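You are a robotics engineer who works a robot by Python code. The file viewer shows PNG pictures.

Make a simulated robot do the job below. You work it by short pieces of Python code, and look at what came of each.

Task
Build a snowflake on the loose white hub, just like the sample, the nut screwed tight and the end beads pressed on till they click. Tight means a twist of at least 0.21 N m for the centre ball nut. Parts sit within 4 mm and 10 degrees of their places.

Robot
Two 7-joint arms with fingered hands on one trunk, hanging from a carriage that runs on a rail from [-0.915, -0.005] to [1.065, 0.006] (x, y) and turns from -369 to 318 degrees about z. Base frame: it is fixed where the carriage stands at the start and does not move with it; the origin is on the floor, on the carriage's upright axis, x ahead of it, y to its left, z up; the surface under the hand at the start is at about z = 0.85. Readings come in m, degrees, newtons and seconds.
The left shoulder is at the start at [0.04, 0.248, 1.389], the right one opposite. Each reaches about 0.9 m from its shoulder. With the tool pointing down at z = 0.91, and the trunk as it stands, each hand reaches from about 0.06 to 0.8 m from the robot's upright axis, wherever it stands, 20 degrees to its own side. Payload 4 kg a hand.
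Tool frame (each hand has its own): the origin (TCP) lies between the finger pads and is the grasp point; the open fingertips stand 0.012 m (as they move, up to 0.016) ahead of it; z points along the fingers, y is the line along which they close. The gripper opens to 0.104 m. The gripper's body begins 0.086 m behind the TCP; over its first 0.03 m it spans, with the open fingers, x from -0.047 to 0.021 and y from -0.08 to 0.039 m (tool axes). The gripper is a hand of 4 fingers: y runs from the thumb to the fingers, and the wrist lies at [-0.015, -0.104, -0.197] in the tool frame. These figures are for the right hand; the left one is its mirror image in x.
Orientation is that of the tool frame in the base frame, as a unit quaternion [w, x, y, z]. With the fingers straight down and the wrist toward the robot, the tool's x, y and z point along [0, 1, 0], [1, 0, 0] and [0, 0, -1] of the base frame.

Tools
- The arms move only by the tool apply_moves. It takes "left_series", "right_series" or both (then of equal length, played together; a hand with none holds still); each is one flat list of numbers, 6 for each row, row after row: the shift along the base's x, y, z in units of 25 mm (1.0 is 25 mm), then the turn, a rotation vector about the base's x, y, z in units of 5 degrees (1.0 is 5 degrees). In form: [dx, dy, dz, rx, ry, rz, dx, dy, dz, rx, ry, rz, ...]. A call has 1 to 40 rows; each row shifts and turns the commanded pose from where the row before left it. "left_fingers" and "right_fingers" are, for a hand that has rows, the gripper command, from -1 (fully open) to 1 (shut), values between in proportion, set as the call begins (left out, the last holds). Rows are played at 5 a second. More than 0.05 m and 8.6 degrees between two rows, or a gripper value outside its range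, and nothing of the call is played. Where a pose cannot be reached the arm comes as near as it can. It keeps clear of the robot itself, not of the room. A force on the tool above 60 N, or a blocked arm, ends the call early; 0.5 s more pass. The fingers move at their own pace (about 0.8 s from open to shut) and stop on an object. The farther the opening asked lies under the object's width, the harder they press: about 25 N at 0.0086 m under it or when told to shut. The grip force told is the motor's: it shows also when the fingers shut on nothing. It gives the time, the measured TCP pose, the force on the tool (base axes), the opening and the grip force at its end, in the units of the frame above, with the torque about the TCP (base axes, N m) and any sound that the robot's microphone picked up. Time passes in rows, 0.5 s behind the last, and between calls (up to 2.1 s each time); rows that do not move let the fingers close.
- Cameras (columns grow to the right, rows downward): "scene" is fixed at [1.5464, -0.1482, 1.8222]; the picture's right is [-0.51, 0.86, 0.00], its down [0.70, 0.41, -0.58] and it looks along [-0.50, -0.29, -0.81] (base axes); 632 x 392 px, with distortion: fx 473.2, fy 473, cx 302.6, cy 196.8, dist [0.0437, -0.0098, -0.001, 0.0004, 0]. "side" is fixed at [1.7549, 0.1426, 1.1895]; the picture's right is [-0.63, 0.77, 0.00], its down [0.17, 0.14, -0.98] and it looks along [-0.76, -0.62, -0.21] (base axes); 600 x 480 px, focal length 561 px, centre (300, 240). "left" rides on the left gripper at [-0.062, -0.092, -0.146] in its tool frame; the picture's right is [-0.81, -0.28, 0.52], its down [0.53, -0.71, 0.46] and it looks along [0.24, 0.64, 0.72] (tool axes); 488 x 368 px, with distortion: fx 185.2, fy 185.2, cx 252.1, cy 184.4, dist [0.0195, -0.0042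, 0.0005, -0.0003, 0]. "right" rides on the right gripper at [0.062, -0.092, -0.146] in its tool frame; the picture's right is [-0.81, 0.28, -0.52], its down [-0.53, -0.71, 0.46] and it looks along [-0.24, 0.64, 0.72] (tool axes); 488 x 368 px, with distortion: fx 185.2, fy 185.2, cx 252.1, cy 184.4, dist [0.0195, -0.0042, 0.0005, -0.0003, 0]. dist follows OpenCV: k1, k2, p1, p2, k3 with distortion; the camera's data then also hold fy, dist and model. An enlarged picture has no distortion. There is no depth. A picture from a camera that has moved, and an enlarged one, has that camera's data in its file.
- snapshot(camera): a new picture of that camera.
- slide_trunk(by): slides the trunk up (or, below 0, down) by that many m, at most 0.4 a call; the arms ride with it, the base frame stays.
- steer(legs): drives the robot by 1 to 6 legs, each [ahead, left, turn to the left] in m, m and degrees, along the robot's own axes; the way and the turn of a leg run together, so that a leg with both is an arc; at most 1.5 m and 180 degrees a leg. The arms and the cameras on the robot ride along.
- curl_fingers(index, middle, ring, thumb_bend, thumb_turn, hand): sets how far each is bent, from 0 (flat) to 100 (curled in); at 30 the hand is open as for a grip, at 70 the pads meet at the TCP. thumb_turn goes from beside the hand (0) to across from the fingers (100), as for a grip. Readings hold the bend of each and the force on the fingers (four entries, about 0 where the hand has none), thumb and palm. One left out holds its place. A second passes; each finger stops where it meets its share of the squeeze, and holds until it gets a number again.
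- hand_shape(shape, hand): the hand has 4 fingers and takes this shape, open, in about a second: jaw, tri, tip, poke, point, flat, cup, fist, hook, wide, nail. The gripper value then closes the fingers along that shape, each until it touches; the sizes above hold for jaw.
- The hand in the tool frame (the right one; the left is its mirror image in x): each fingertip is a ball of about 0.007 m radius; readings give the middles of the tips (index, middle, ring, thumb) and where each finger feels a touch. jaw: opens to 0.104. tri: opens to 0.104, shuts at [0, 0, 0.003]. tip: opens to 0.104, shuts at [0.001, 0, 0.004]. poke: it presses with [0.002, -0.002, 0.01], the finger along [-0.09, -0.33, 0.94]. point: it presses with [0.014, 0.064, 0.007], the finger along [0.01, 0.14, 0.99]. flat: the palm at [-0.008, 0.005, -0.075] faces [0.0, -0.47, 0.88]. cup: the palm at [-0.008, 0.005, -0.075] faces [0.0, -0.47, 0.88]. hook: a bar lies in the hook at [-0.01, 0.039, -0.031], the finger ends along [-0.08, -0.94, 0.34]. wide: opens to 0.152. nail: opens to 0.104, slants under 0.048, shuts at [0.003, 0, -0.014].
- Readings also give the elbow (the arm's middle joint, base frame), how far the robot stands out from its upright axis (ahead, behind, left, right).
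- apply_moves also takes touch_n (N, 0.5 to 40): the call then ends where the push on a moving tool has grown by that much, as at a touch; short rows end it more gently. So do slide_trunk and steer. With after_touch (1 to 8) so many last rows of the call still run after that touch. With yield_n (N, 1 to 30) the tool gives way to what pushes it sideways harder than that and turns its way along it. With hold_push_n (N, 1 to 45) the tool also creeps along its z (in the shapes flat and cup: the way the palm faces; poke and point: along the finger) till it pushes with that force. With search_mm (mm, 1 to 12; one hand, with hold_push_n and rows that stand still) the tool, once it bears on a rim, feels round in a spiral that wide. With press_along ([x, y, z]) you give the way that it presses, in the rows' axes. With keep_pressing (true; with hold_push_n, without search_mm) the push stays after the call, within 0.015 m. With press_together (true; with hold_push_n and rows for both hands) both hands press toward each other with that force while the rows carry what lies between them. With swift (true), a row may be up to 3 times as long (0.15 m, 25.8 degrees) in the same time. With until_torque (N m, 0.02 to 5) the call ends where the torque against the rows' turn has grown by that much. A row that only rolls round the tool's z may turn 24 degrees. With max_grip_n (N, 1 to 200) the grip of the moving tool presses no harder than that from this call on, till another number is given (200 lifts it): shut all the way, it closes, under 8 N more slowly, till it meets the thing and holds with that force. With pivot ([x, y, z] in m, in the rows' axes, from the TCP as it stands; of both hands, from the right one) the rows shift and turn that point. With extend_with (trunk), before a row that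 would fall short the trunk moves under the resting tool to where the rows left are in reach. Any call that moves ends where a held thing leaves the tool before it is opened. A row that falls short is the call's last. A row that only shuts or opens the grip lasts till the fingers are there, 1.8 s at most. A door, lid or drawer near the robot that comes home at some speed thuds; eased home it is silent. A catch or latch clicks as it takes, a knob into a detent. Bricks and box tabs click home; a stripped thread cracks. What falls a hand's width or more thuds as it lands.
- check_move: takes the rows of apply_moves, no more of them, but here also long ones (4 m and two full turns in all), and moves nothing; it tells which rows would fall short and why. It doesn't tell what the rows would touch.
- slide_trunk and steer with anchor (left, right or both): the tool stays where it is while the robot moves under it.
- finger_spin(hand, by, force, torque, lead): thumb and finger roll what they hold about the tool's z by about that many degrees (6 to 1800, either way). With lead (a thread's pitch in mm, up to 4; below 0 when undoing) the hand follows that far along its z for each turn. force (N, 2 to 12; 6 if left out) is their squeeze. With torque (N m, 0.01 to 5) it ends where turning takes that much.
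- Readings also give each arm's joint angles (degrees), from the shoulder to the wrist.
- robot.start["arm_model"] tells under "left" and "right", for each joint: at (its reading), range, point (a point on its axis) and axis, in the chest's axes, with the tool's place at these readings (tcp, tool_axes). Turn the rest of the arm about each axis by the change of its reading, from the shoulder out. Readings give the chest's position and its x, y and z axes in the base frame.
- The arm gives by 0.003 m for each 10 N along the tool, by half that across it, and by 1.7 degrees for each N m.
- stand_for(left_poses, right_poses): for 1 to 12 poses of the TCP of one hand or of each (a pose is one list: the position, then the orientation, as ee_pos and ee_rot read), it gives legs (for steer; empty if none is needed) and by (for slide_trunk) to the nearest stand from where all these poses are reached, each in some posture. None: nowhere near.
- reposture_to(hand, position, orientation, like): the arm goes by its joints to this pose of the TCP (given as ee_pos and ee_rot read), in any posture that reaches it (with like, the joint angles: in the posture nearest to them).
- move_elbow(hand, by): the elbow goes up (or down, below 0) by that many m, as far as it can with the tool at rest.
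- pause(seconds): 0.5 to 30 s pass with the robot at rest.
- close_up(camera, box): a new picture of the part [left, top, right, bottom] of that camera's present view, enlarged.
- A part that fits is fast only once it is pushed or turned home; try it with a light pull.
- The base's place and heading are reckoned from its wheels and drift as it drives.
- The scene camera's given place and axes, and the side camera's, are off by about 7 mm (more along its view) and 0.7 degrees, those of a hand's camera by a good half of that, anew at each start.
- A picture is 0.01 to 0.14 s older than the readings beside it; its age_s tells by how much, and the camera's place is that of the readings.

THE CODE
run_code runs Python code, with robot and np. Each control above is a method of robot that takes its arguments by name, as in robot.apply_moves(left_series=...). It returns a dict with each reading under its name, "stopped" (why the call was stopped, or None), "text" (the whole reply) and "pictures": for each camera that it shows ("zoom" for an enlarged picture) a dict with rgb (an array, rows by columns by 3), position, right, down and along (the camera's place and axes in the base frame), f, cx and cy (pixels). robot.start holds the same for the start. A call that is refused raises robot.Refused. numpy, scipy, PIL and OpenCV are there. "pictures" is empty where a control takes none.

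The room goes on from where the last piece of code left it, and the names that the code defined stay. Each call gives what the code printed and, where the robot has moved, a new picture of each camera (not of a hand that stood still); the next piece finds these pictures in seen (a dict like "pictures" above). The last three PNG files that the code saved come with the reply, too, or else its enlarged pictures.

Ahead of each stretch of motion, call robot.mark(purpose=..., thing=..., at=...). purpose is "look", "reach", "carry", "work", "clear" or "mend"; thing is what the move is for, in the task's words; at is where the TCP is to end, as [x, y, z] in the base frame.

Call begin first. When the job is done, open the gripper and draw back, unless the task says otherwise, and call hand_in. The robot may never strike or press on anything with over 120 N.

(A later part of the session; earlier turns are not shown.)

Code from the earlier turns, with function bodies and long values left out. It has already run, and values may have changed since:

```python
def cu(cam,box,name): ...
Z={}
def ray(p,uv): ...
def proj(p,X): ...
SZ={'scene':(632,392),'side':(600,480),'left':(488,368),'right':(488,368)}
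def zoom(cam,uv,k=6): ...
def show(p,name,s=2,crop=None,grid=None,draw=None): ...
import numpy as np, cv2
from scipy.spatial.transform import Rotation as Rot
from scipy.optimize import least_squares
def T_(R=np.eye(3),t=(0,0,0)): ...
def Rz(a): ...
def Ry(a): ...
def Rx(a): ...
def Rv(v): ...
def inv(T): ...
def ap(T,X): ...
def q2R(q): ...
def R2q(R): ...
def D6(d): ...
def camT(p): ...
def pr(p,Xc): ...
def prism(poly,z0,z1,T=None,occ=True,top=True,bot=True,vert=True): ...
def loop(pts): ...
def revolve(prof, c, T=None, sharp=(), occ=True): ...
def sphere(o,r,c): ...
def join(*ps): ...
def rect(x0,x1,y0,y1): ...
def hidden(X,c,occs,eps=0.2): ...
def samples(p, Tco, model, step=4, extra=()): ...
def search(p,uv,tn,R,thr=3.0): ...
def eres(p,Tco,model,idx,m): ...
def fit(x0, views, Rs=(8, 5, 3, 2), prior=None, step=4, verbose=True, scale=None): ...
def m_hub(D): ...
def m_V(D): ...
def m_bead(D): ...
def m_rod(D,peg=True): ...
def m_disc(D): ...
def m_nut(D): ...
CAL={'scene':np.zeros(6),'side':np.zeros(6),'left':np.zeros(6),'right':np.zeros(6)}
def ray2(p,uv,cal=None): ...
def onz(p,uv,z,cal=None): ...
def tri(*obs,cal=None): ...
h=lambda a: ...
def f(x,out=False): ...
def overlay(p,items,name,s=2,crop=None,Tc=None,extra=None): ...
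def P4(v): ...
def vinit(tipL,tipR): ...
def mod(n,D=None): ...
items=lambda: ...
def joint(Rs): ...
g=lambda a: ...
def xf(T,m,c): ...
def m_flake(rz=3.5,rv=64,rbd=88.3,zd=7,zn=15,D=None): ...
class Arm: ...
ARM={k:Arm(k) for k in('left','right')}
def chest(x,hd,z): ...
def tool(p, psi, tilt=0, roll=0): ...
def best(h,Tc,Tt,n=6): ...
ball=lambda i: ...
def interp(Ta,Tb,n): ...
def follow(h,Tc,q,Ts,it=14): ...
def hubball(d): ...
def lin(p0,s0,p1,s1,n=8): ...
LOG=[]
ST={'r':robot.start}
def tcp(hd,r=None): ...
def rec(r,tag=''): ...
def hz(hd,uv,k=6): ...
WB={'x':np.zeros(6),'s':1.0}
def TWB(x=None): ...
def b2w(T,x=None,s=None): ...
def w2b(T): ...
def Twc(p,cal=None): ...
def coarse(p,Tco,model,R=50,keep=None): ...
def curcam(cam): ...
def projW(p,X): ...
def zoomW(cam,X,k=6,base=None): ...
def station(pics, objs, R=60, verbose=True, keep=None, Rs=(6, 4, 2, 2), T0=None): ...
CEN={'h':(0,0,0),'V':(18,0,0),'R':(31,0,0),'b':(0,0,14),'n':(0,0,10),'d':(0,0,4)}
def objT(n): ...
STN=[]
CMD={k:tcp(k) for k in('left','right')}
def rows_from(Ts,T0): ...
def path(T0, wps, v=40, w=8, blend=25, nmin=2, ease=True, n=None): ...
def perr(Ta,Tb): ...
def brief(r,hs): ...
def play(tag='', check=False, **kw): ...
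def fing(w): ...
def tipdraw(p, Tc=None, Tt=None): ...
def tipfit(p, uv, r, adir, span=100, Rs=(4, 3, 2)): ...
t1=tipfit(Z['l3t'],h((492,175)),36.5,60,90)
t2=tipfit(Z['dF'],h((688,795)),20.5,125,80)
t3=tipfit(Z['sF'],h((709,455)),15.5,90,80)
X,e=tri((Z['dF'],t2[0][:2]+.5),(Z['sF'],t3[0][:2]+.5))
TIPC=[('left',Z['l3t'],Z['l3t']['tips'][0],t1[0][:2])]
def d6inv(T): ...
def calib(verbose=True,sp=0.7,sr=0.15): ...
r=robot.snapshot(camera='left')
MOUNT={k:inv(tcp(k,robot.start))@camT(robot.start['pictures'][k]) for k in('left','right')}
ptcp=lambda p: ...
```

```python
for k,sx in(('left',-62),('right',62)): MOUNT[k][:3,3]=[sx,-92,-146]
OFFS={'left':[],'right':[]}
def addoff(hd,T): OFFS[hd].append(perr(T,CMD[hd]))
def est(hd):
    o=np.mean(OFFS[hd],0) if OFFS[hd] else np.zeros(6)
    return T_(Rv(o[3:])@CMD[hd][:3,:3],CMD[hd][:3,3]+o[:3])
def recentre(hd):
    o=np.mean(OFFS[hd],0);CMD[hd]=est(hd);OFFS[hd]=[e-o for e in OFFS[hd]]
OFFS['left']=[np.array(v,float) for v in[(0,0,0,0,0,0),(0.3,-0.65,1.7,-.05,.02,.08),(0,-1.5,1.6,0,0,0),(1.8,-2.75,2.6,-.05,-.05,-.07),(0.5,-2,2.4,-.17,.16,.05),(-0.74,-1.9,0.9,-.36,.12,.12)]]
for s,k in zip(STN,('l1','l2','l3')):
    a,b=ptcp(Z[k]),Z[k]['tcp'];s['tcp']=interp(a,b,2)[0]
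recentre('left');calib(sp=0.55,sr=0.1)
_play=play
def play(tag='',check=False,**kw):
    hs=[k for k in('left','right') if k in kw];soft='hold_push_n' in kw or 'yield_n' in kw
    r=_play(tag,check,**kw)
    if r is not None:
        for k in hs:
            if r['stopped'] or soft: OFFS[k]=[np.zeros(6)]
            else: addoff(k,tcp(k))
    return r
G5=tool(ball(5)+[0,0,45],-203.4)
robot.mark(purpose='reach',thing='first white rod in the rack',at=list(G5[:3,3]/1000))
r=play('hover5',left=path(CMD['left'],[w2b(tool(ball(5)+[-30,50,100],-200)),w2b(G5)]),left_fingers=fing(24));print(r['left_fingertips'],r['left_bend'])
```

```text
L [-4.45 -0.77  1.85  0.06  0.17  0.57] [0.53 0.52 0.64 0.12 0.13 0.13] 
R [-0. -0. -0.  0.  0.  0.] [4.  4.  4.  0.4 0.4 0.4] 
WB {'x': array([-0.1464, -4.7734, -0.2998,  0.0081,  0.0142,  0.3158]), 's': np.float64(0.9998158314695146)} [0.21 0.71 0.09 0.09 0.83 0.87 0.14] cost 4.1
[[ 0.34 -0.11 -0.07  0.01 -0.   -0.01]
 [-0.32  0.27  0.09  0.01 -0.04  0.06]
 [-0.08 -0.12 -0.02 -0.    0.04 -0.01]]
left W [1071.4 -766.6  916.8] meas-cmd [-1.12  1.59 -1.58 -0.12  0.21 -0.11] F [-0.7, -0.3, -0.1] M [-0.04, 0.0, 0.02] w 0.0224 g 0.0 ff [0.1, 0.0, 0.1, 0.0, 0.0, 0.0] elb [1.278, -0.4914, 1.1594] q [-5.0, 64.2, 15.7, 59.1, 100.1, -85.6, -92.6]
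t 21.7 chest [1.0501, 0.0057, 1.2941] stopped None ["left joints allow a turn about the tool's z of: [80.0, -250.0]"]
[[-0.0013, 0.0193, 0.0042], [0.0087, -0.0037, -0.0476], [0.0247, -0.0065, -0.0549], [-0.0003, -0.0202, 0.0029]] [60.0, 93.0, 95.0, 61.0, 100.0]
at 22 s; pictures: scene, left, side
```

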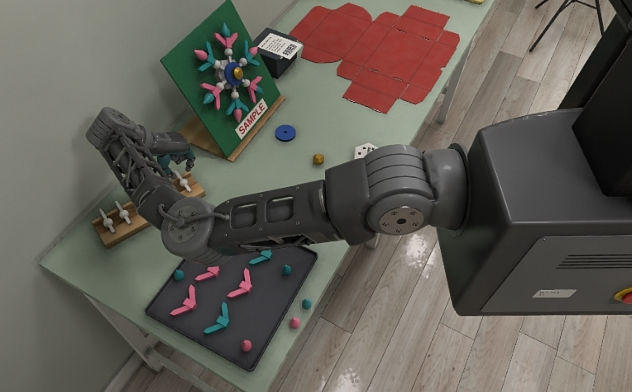

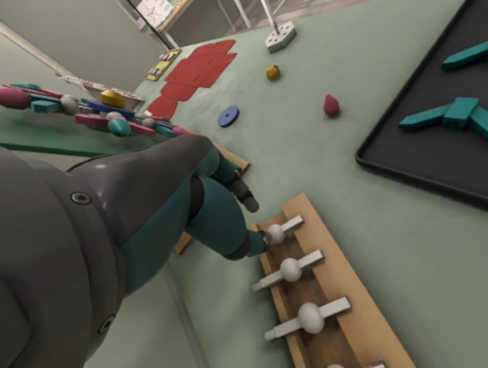

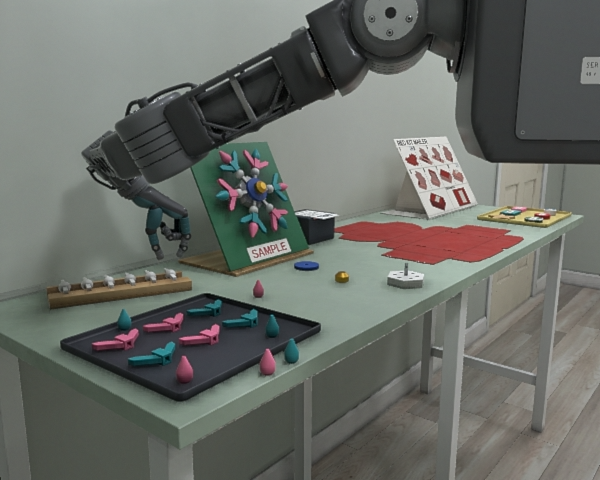

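```python
b=curcam('left');addoff('left',ptcp(b));print(perr(ptcp(b),CMD['left']))
def auto_station(hd,objs,b=None,R=15,add=True,**kw):
    b=b or curcam(hd);pics=[];W,H=SZ[hd];done=[]
    for n in objs:
        X=ap(objT(n),CEN[n[0]]);uv=projW(b,X)[0]
        if ap(inv(Twc(b)),X)[2]<20 or not(8<uv[0]<W-8 and 8<uv[1]<H-8):continue
        if any(abs(uv-d).max()<14 for d in done):continue
        done.append(uv);pics.append(zoom(hd,uv,kw.pop('k',6)))
    s=station(pics,objs,R,T0=b2w(est(hd))@MOUNT[hd]@D6(CAL[hd]),**kw);s['tcp']=est(hd);s['ep']=EP[0]
    if add: STN.append(s)
    print('\nstation',s['x'].round(2),s['sd'].round(2));return s
EP=[0]
s=auto_station('left',['R4','R3','bP3','nut','hub','disc','VT3'],b)
Z['dF']=zoom('side',(170,255));Z['sF']=zoom('scene',(180,170));Z['l4t']=hz('left',(262,222))
Tt=s['T']@inv(MOUNT['left']@D6(CAL['left']));print(perr(Tt,G5))
def tipdraw(p,Tc,Tt,hd='left'):
    Tct=inv(Tc)@Tt; tips=np.array(ST['r'][hd+'_fingertips'])*1000
    c=inv(Tct)[:3,3];return [('l',pr(p,ap(Tct,sphere(t,7,c)[0])),(0,255,255)) for t in tips[[0,3]]]
overlay(Z['l4t'],items(),'a.png',Tc=s['T'],extra=tipdraw(Z['l4t'],s['T'],Tt))
for k,n in(('dF','b.png'),('sF','c.png')): show(Z[k],n,2,draw=tipdraw(Z[k],Twc(Z[k]),Tt))
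```

```text
[-0.2248  0.1802 -0.571  -0.2377  0.1327 -0.0936]
R4 [-2.  4.] 4.01; R3 [-2.  7.] 4.31; bP3 [-1. -1.] 3.33; nut [-1. -1.] 3.67; hub [-2. -1.] 4.37; disc [-1.  1.] 4.38; VT3 [ 0. -3.] 3.38; fit n,med: [(272, 0.41), (305, 0.61), (90, 0.75), (97, 0.71), (267, 0.24), (133, 0.39), (564, 1.15)]

station [ 1.05 -0.52  0.51 -0.01 -0.12  0.16] [0.09 0.09 0.07 0.01 0.02 0.02]
[-0.3877  0.962  -0.7318 -0.2137  0.1341 -0.0773]
at 22 s; pictures: a.png, b.png, c.png
```

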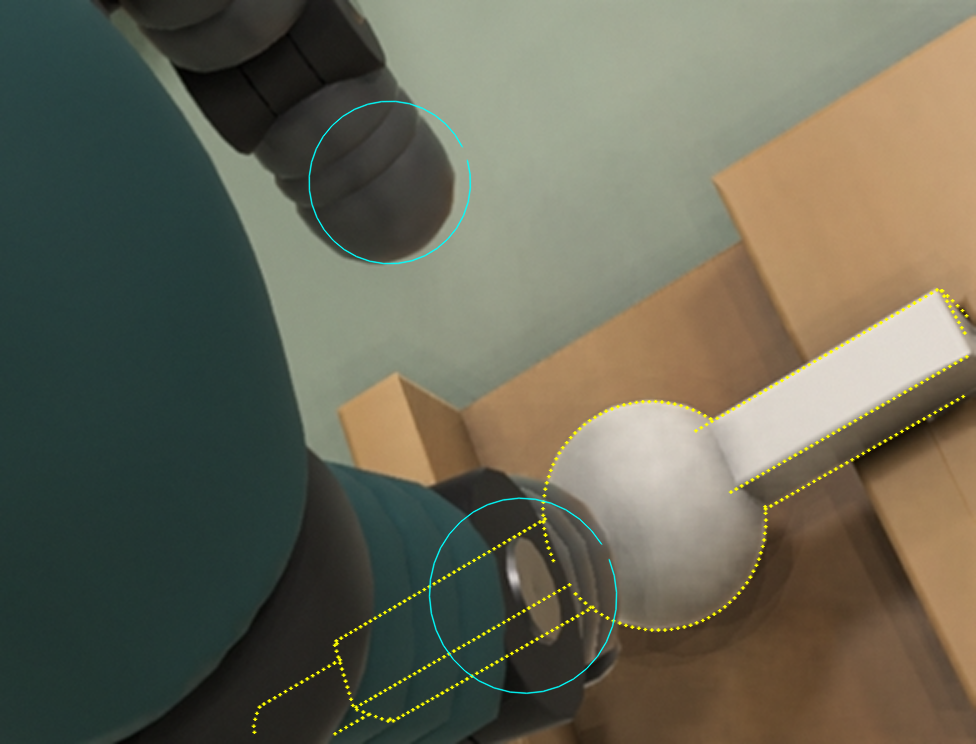

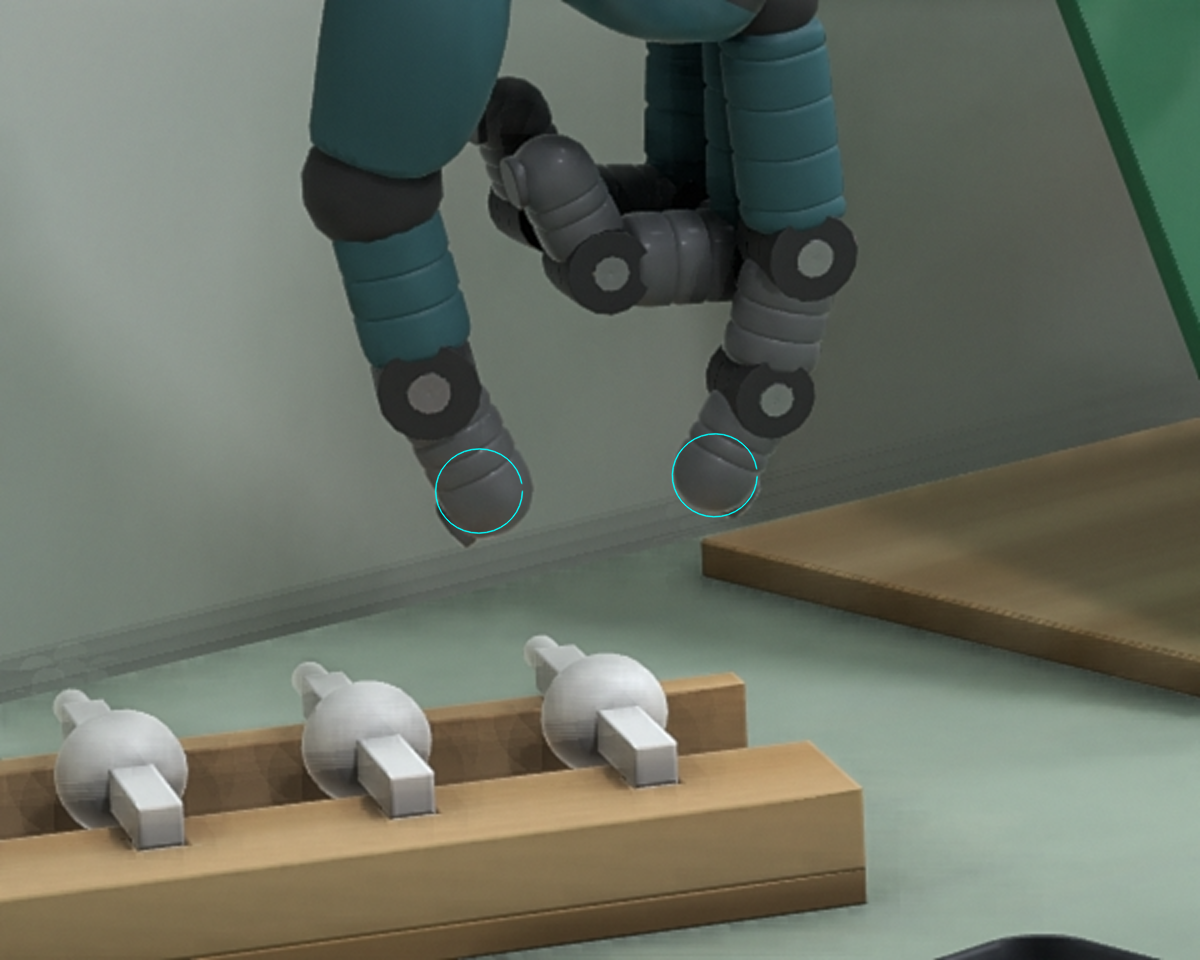

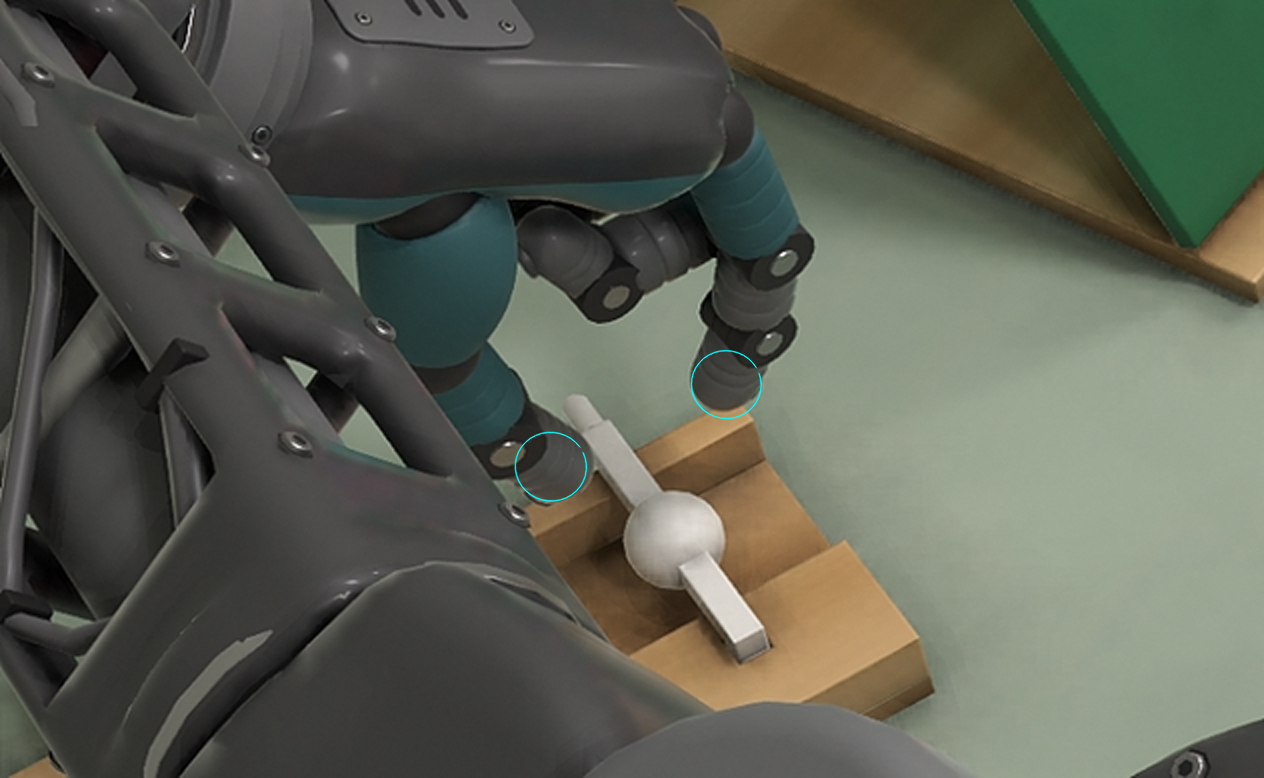

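```python
t1=tipfit(Z['l4t'],h((377,187)),38.4,60,90);print(t1)
ti=[tipfit(Z['dF'],h((715,476)),21,170,75),tipfit(Z['sF'],h((724,378)),16.8,110,75)]
tt=[tipfit(Z['dF'],h((484,490)),24,10,70),tipfit(Z['sF'],h((556,468)),19,20,75)]
for t,k in((ti,0),(tt,3)):
    X,e=tri((Z['dF'],t[0][0][:2]+.5),(Z['sF'],t[1][0][:2]+.5));print(t,X,e.round(2),'tool',ap(inv(Tt),X),Z['l4t']['tips'][k],'rad',[t[j][0][2]/Z[n]['f']*ap(inv(Twc(Z[n])),X)[2] for j,n in enumerate(('dF','sF'))])
    STN[-1].setdefault('tipW',[]).append((Z['l4t']['tips'][k],X))
for p,t in((Z['l3t'],TIPC[0][3]),(Z['l4t'],t1[0][:2])):
    Tc=MOUNT['left']@D6(CAL['left']);d=Tc[:3,:3]@np.array([(t[0]+.5-p['cx'])/p['f'],(t[1]+.5-p['cy'])/p['f'],1]);o=Tc[:3,3]
    print(o+d*(p['tips'][0][2]-o[2])/d[2],p['tips'][0])
TIPC.append(('left',Z['l4t'],Z['l4t']['tips'][0],t1[0][:2]))
calib(sp=0.5,sr=0.15)
```

```text
(array([187.6431,  92.4137,  38.8131]), np.float64(0.1951542704104341))
[(array([356.74  , 234.543 ,  20.3371]), np.float64(0.1704272461467582)), (array([361.4752, 188.1653,  16.9209]), np.float64(0.0880237497670393))] [1053.9679 -759.6279  914.0058] [-0.   -0.    0.01  0.01  0.01 -0.01] tool [ 0.2895 19.6955  3.6904] [-1.3 19.3  4.2] rad [np.float64(6.893941308039242), np.float64(7.006788954622369)]
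[(array([241.8108, 243.6716,  24.0455]), np.float64(0.11214930971954296)), (array([278.7008, 231.6849,  18.2752]), np.float64(0.17488083141330046))] [1090.0702 -773.8778  915.2861] [-0.04 -0.06  0.31  0.14  0.2  -0.21] tool [ -1.0171 -19.0943   2.3788] [ -0.3 -20.2   2.9] rad [np.float64(8.01868530244455), np.float64(7.470549330983532)]
[ 0.0672 21.3831  4.1   ] [-0.1 21.4  4.1]
[-0.006  19.7405  4.2   ] [-1.3 19.3  4.2]
L [-3.48 -0.84  1.74  0.05  0.1   0.63] [0.45 0.41 0.29 0.1  0.11 0.1 ] 
R [ 0.  0. -0.  0. -0.  0.] [4.  4.  4.  0.4 0.4 0.4] 
WB {'x': array([-0.5594, -4.8145, -0.2198,  0.0173,  0.0504,  0.3133]), 's': np.float64(0.9983021888581445)} [0.1  0.4  0.07 0.09 0.39 0.41 0.06] cost 17.9
[[ 0.27 -0.08 -0.04  0.03 -0.04 -0.03]
 [-0.27  0.2   0.06  0.03 -0.1   0.07]
 [-0.02 -0.21 -0.1  -0.03  0.07 -0.07]
 [ 0.03  0.11  0.08  0.03  0.09  0.05]]
at 22 s; pictures: none, as the robot has not moved
```

```python
TIPC[0]=('left',Z['l3t'],np.array([0,21.4,4.1]),TIPC[0][3]);TIPC[1]=('left',Z['l4t'],np.array([0,19.75,4.1]),TIPC[1][3])
STN[2]['tipW']=[];STN[3]['tipW']=[(np.array([0,19.75,4.1]),STN[3]['tipW'][0][1]),(np.array([-0.3,-19.6,3.0]),STN[3]['tipW'][1][1])]
calib(sp=0.5,sr=0.15)
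HE=lambda hd:MOUNT[hd]@D6(CAL[hd])
Tt=STN[-1]['T']@inv(HE('left'));print([ap(inv(Tt),X).round(2) for t,X in STN[3]['tipW']])
ANCH={}
def anchor(hd,Tw): ANCH[hd]=(Tw.copy(),CMD[hd].copy())   # true tool pose in my map at the present command
def tob(hd,T):
    # command that brings the tool to T (map), by the last anchor
    if hd not in ANCH: return w2b(T)
    Tw,Tc=ANCH[hd];a=w2b(Tw);b=w2b(T);return T_(Tc[:3,:3]@a[:3,:3].T@b[:3,:3],b[:3,3]+Tc[:3,3]-a[:3,3])
def cur(hd):
    if hd not in ANCH: return b2w(CMD[hd])
    Tw,Tc=ANCH[hd];a=w2b(Tw);b=CMD[hd];return b2w(T_(a[:3,:3]@Tc[:3,:3].T@b[:3,:3],b[:3,3]-Tc[:3,3]+a[:3,3]))
anchor('left',Tt)
PB=np.array([-0.3,0.6,3.4])
def at(T,pt): return T@T_(t=-np.asarray(pt,float))
def back(T,d): return T@T_(t=(0,0,-d))
def up(T,d): return T_(t=(0,0,d))@T
GR=at(tool(ball(5),-203.4,0,12),PB)
robot.mark(purpose='reach',thing='first white rod in the rack',at=list(GR[:3,3]/1000))
r=play('down5',left=path(CMD['left'],[tob('left',back(GR,22)),tob('left',GR)],v=12,w=5,blend=6))
def look3(X,hd='left',its=None,Tc=None,names=('a.png','b.png','c.png'),cams=None):
    out={}
    for cam,n in zip(cams or (hd,'side','scene'),names):
        p=zoomW(cam,X);out[cam]=p
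        if its: overlay(p,its,n)
        else: show(p,n)
    return out
L=look3(ball(5))
```

```text
L [-4.26 -0.64  2.15  0.07  0.15  0.65] [0.41 0.4  0.31 0.11 0.11 0.1 ] 
R [ 0. -0. -0. -0. -0.  0.] [4.  4.  4.  0.4 0.4 0.4] 
WB {'x': array([-0.1975, -4.2965, -0.175 ,  0.0257,  0.0458,  0.3428]), 's': np.float64(0.9991182151917724)} [0.1  0.46 0.07 0.09 0.41 0.4  0.06] cost 7.0
[[ 0.23 -0.1  -0.04  0.03 -0.03 -0.04]
 [-0.34  0.17  0.08  0.02 -0.08  0.05]
 [ 0.2  -0.18 -0.15 -0.    0.01 -0.01]
 [-0.08  0.13  0.11  0.01  0.13  0.03]]
[array([ 0.37, 19.79,  4.  ]), array([ -0.9 , -19.  ,   2.69])]
left W [1072.8 -767.7  875.8] meas-cmd [ 0.22  1.05 -1.42  0.21 -0.06 -0.23] F [-0.2, 0.4, 0.2] M [-0.02, -0.01, 0.02] w 0.0224 g 0.0 ff [0.1, 0.0, 0.0, 0.0, 0.1, 0.0] elb [1.2735, -0.4926, 1.1562] q [-2.0, 64.3, 6.4, 61.9, 90.5, -79.8, -87.2]
t 23.2 chest [1.0501, 0.0057, 1.2941] stopped None ["left joints allow a turn about the tool's z of: [90.0, -270.0]"]
at 23 s; pictures: scene, left, side, a.png, b.png, c.png
```

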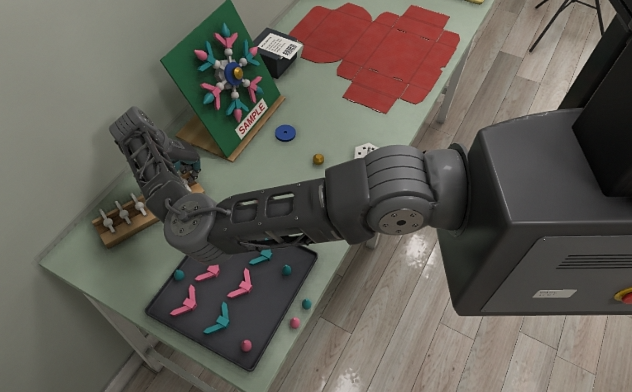

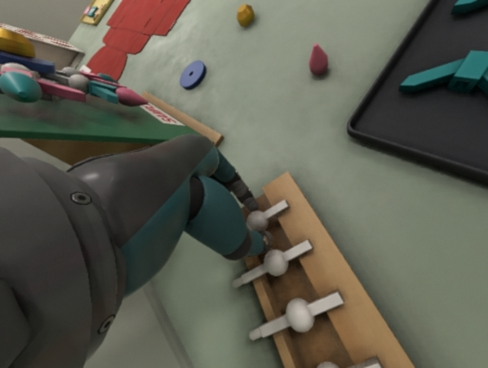

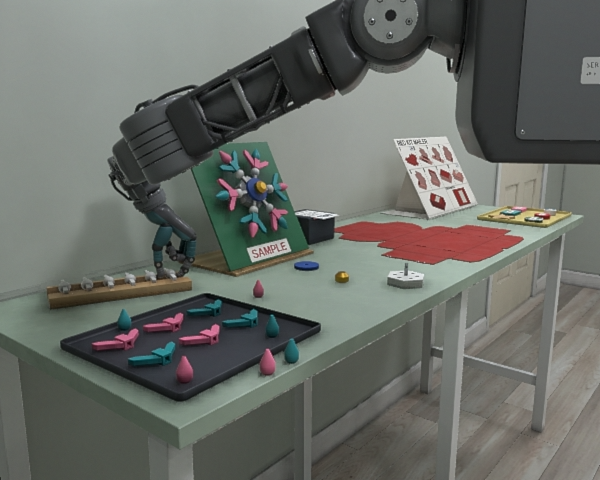

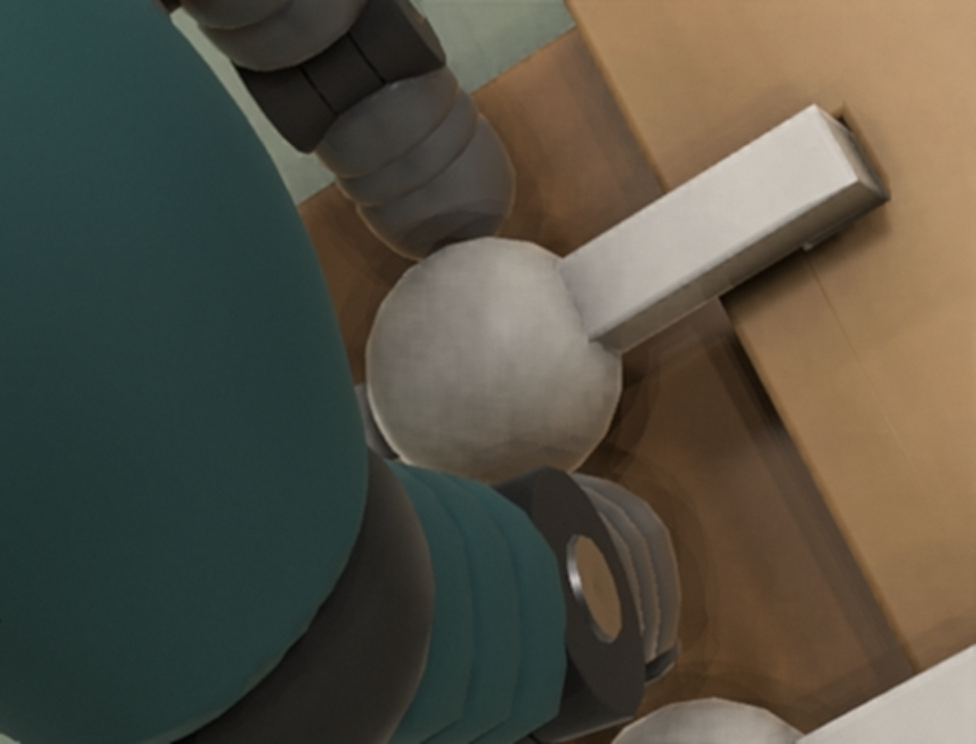

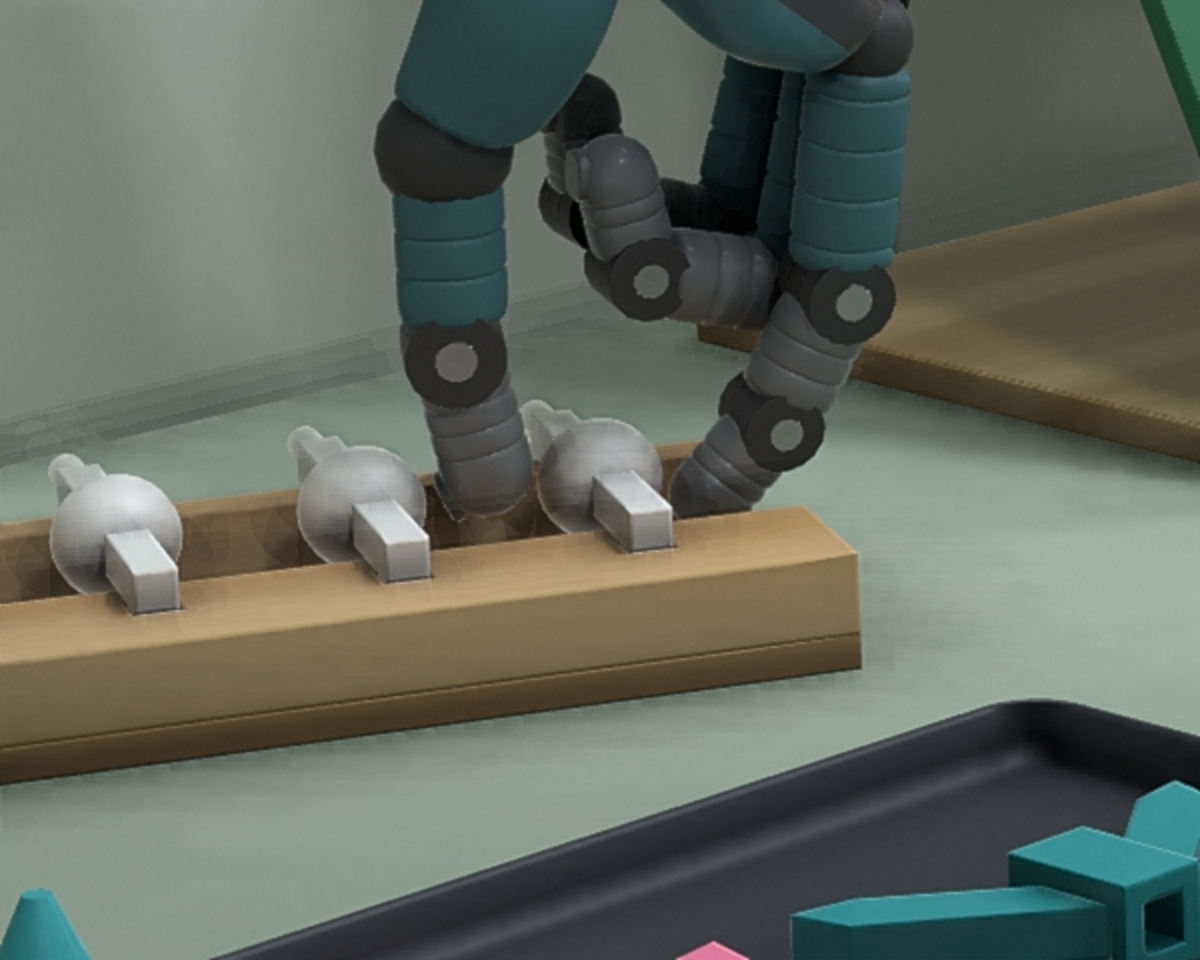

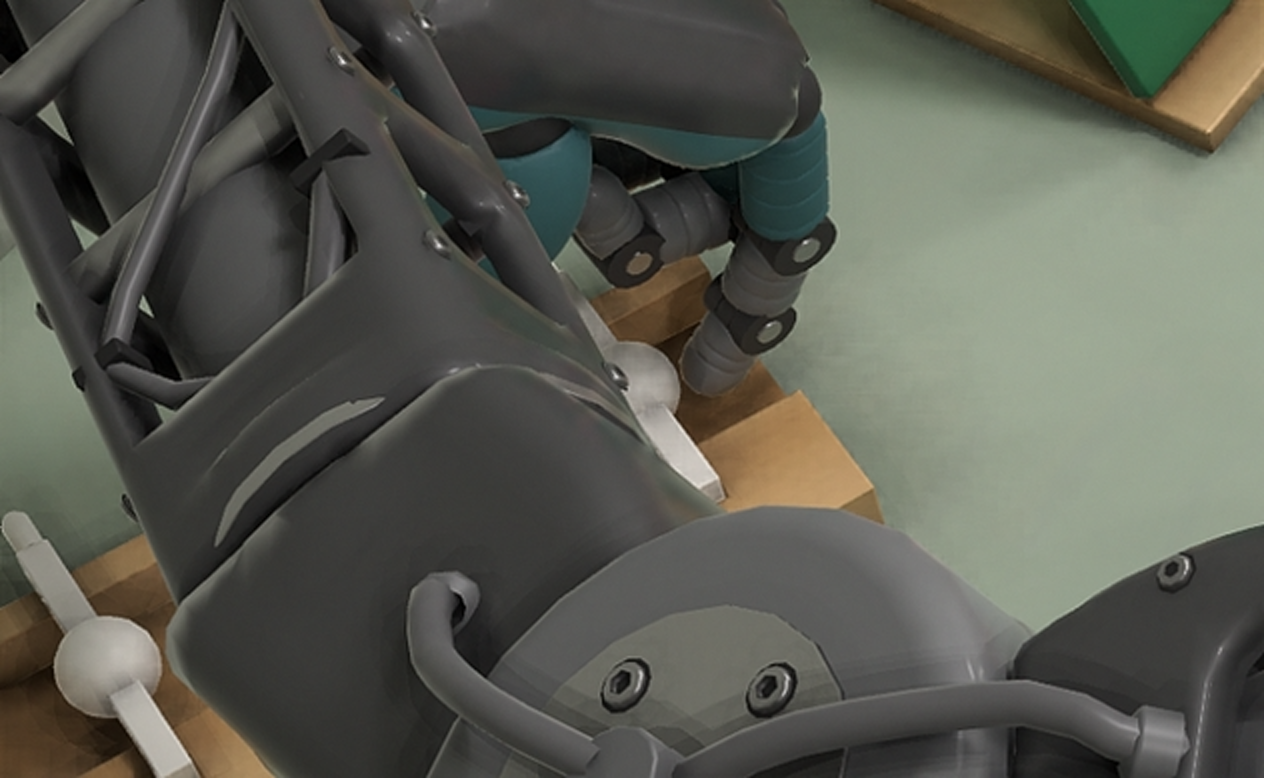

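```python
s=auto_station('left',['R4','R3','bP3','nut','disc','VT3'],R=0);Tt=s['T']@inv(HE('left'));print(perr(Tt,GR));anchor('left',Tt)
robot.mark(purpose='reach',thing='first white rod in the rack',at=list(GR[:3,3]/1000))
r=play('close5',left=[CMD['left']],left_fingers=1,max_grip_n=15);print(r['left_fingertips'],r['left_bend'])
L=look3(ball(5),its=items(),cams=('left','side'))
```

```text
fit n,med: [(309, 0.32), (325, 0.38), (116, 0.58), (117, 1.02), (172, 0.6), (518, 0.81)]

station [-0.43 -0.36 -0.02  0.02  0.32 -0.05] [0.07 0.1  0.05 0.02 0.02 0.01]
[ 0.3326  0.6716 -0.1264  0.3554 -0.2961 -0.0551]
left W [1072.4 -767.8  875.8] meas-cmd [-0.18  0.95 -1.42  0.1  -0.12 -0.08] F [-1.8, 0.4, 0.2] M [0.0, 0.01, 0.06] w 0.0131 g 14.7 ff [14.3, 0.0, 0.1, 0.1, 13.7, 0.0] elb [1.2735, -0.4926, 1.1562] q [-2.0, 64.2, 6.4, 61.8, 90.5, -79.8, -87.2]
t 24.3 chest [1.0499, 0.0057, 1.2941] stopped None ["left joints allow a turn about the tool's z of: [90.0, -270.0]"]
[[-0.0028, 0.014, 0.0038], [0.0092, -0.0034, -0.0522], [0.0256, -0.0067, -0.0594], [0.0001, -0.0155, 0.0033]] [64.0, 96.0, 98.0, 65.0, 100.0]
at 24 s; pictures: scene, left, side, a.png, b.png
```

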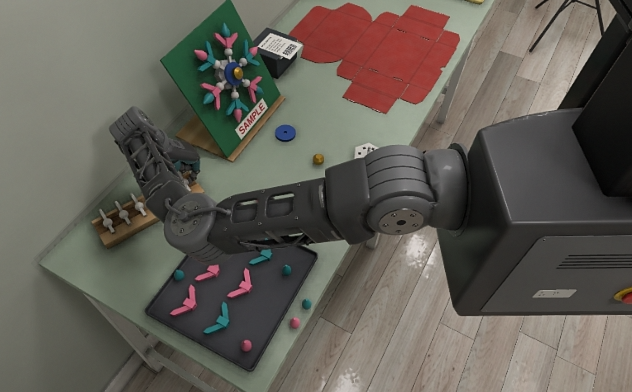

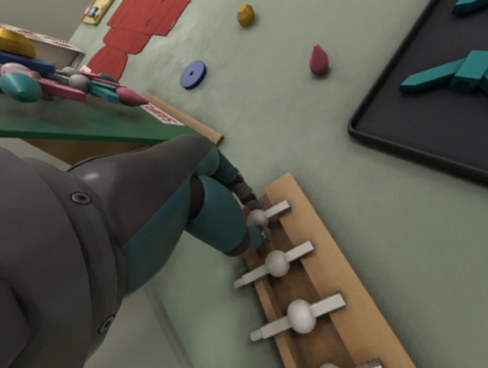

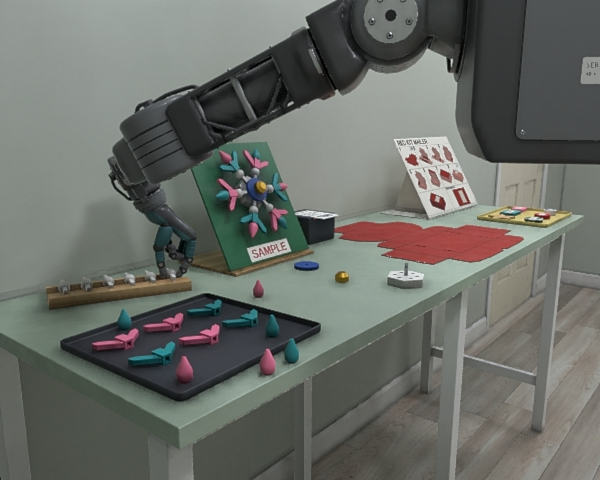

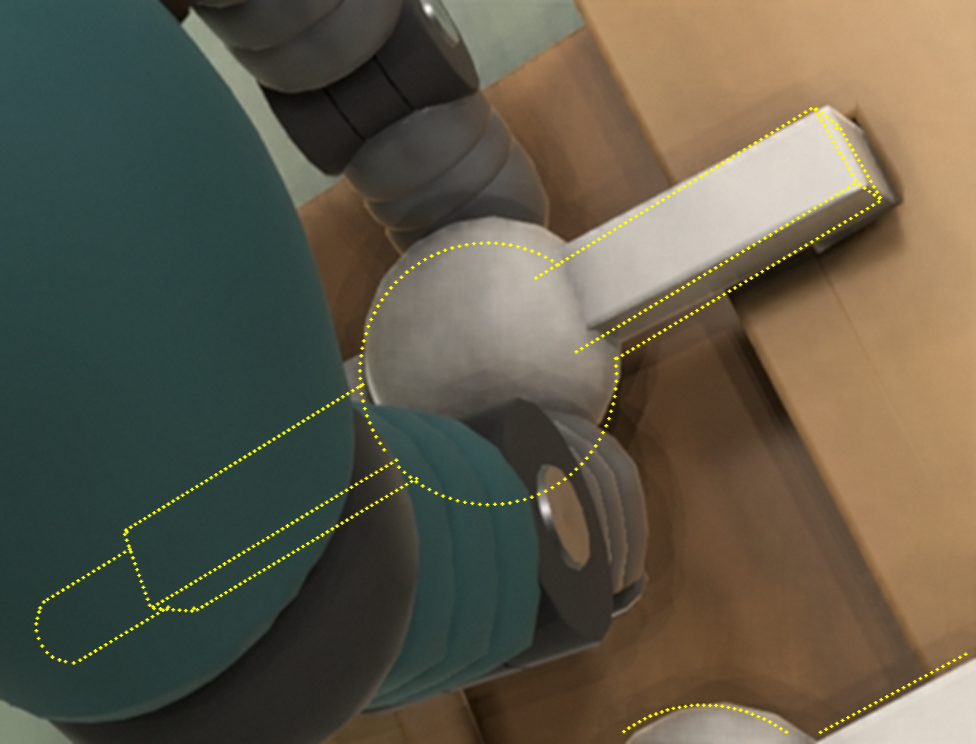

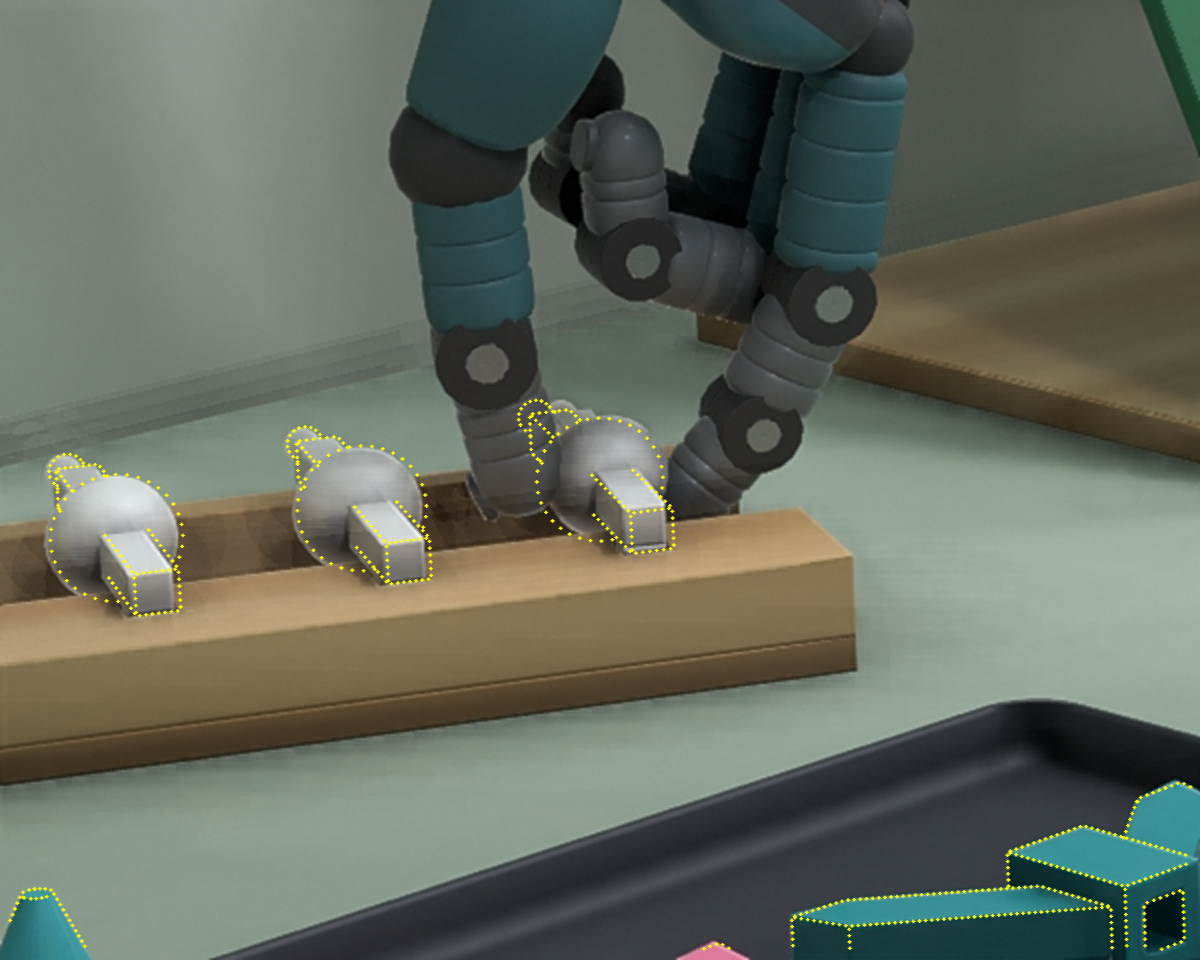

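```python
robot.mark(purpose='carry',thing='first white rod',at=list(up(GR,40)[:3,3]/1000))
r=play('lift5',left=[up(CMD['left'],d) for d in(2,5,9,14,21,30,37,40)]);print(r['left_fingertips'],r['left_bend'])
L=look3(ball(5)+[5,12,36])
```

```text
left W [1072.8 -768.7  915.3] meas-cmd [ 0.22  0.05 -1.92  0.05 -0.03 -0.25] F [0.5, 0.5, -0.6] M [0.0, -0.03, -0.01] w 0.0134 g 15.1 ff [15.0, 0.0, 0.0, 0.1, 15.3, 0.0] elb [1.2828, -0.4948, 1.1723] q [-5.7, 67.2, 11.1, 65.9, 92.2, -82.3, -84.1]
t 26.3 chest [1.0501, 0.0057, 1.2941] stopped None ["left joints allow a turn about the tool's z of: [90.0, -280.0]"]
[[0.0001, 0.0139, 0.0042], [0.0088, -0.0013, -0.0588], [0.0251, -0.0054, -0.0655], [0.0001, -0.0155, 0.0033]] [64.0, 100.0, 100.0, 65.0, 100.0]
at 26 s; pictures: scene, left, side, a.png, b.png, c.png
```

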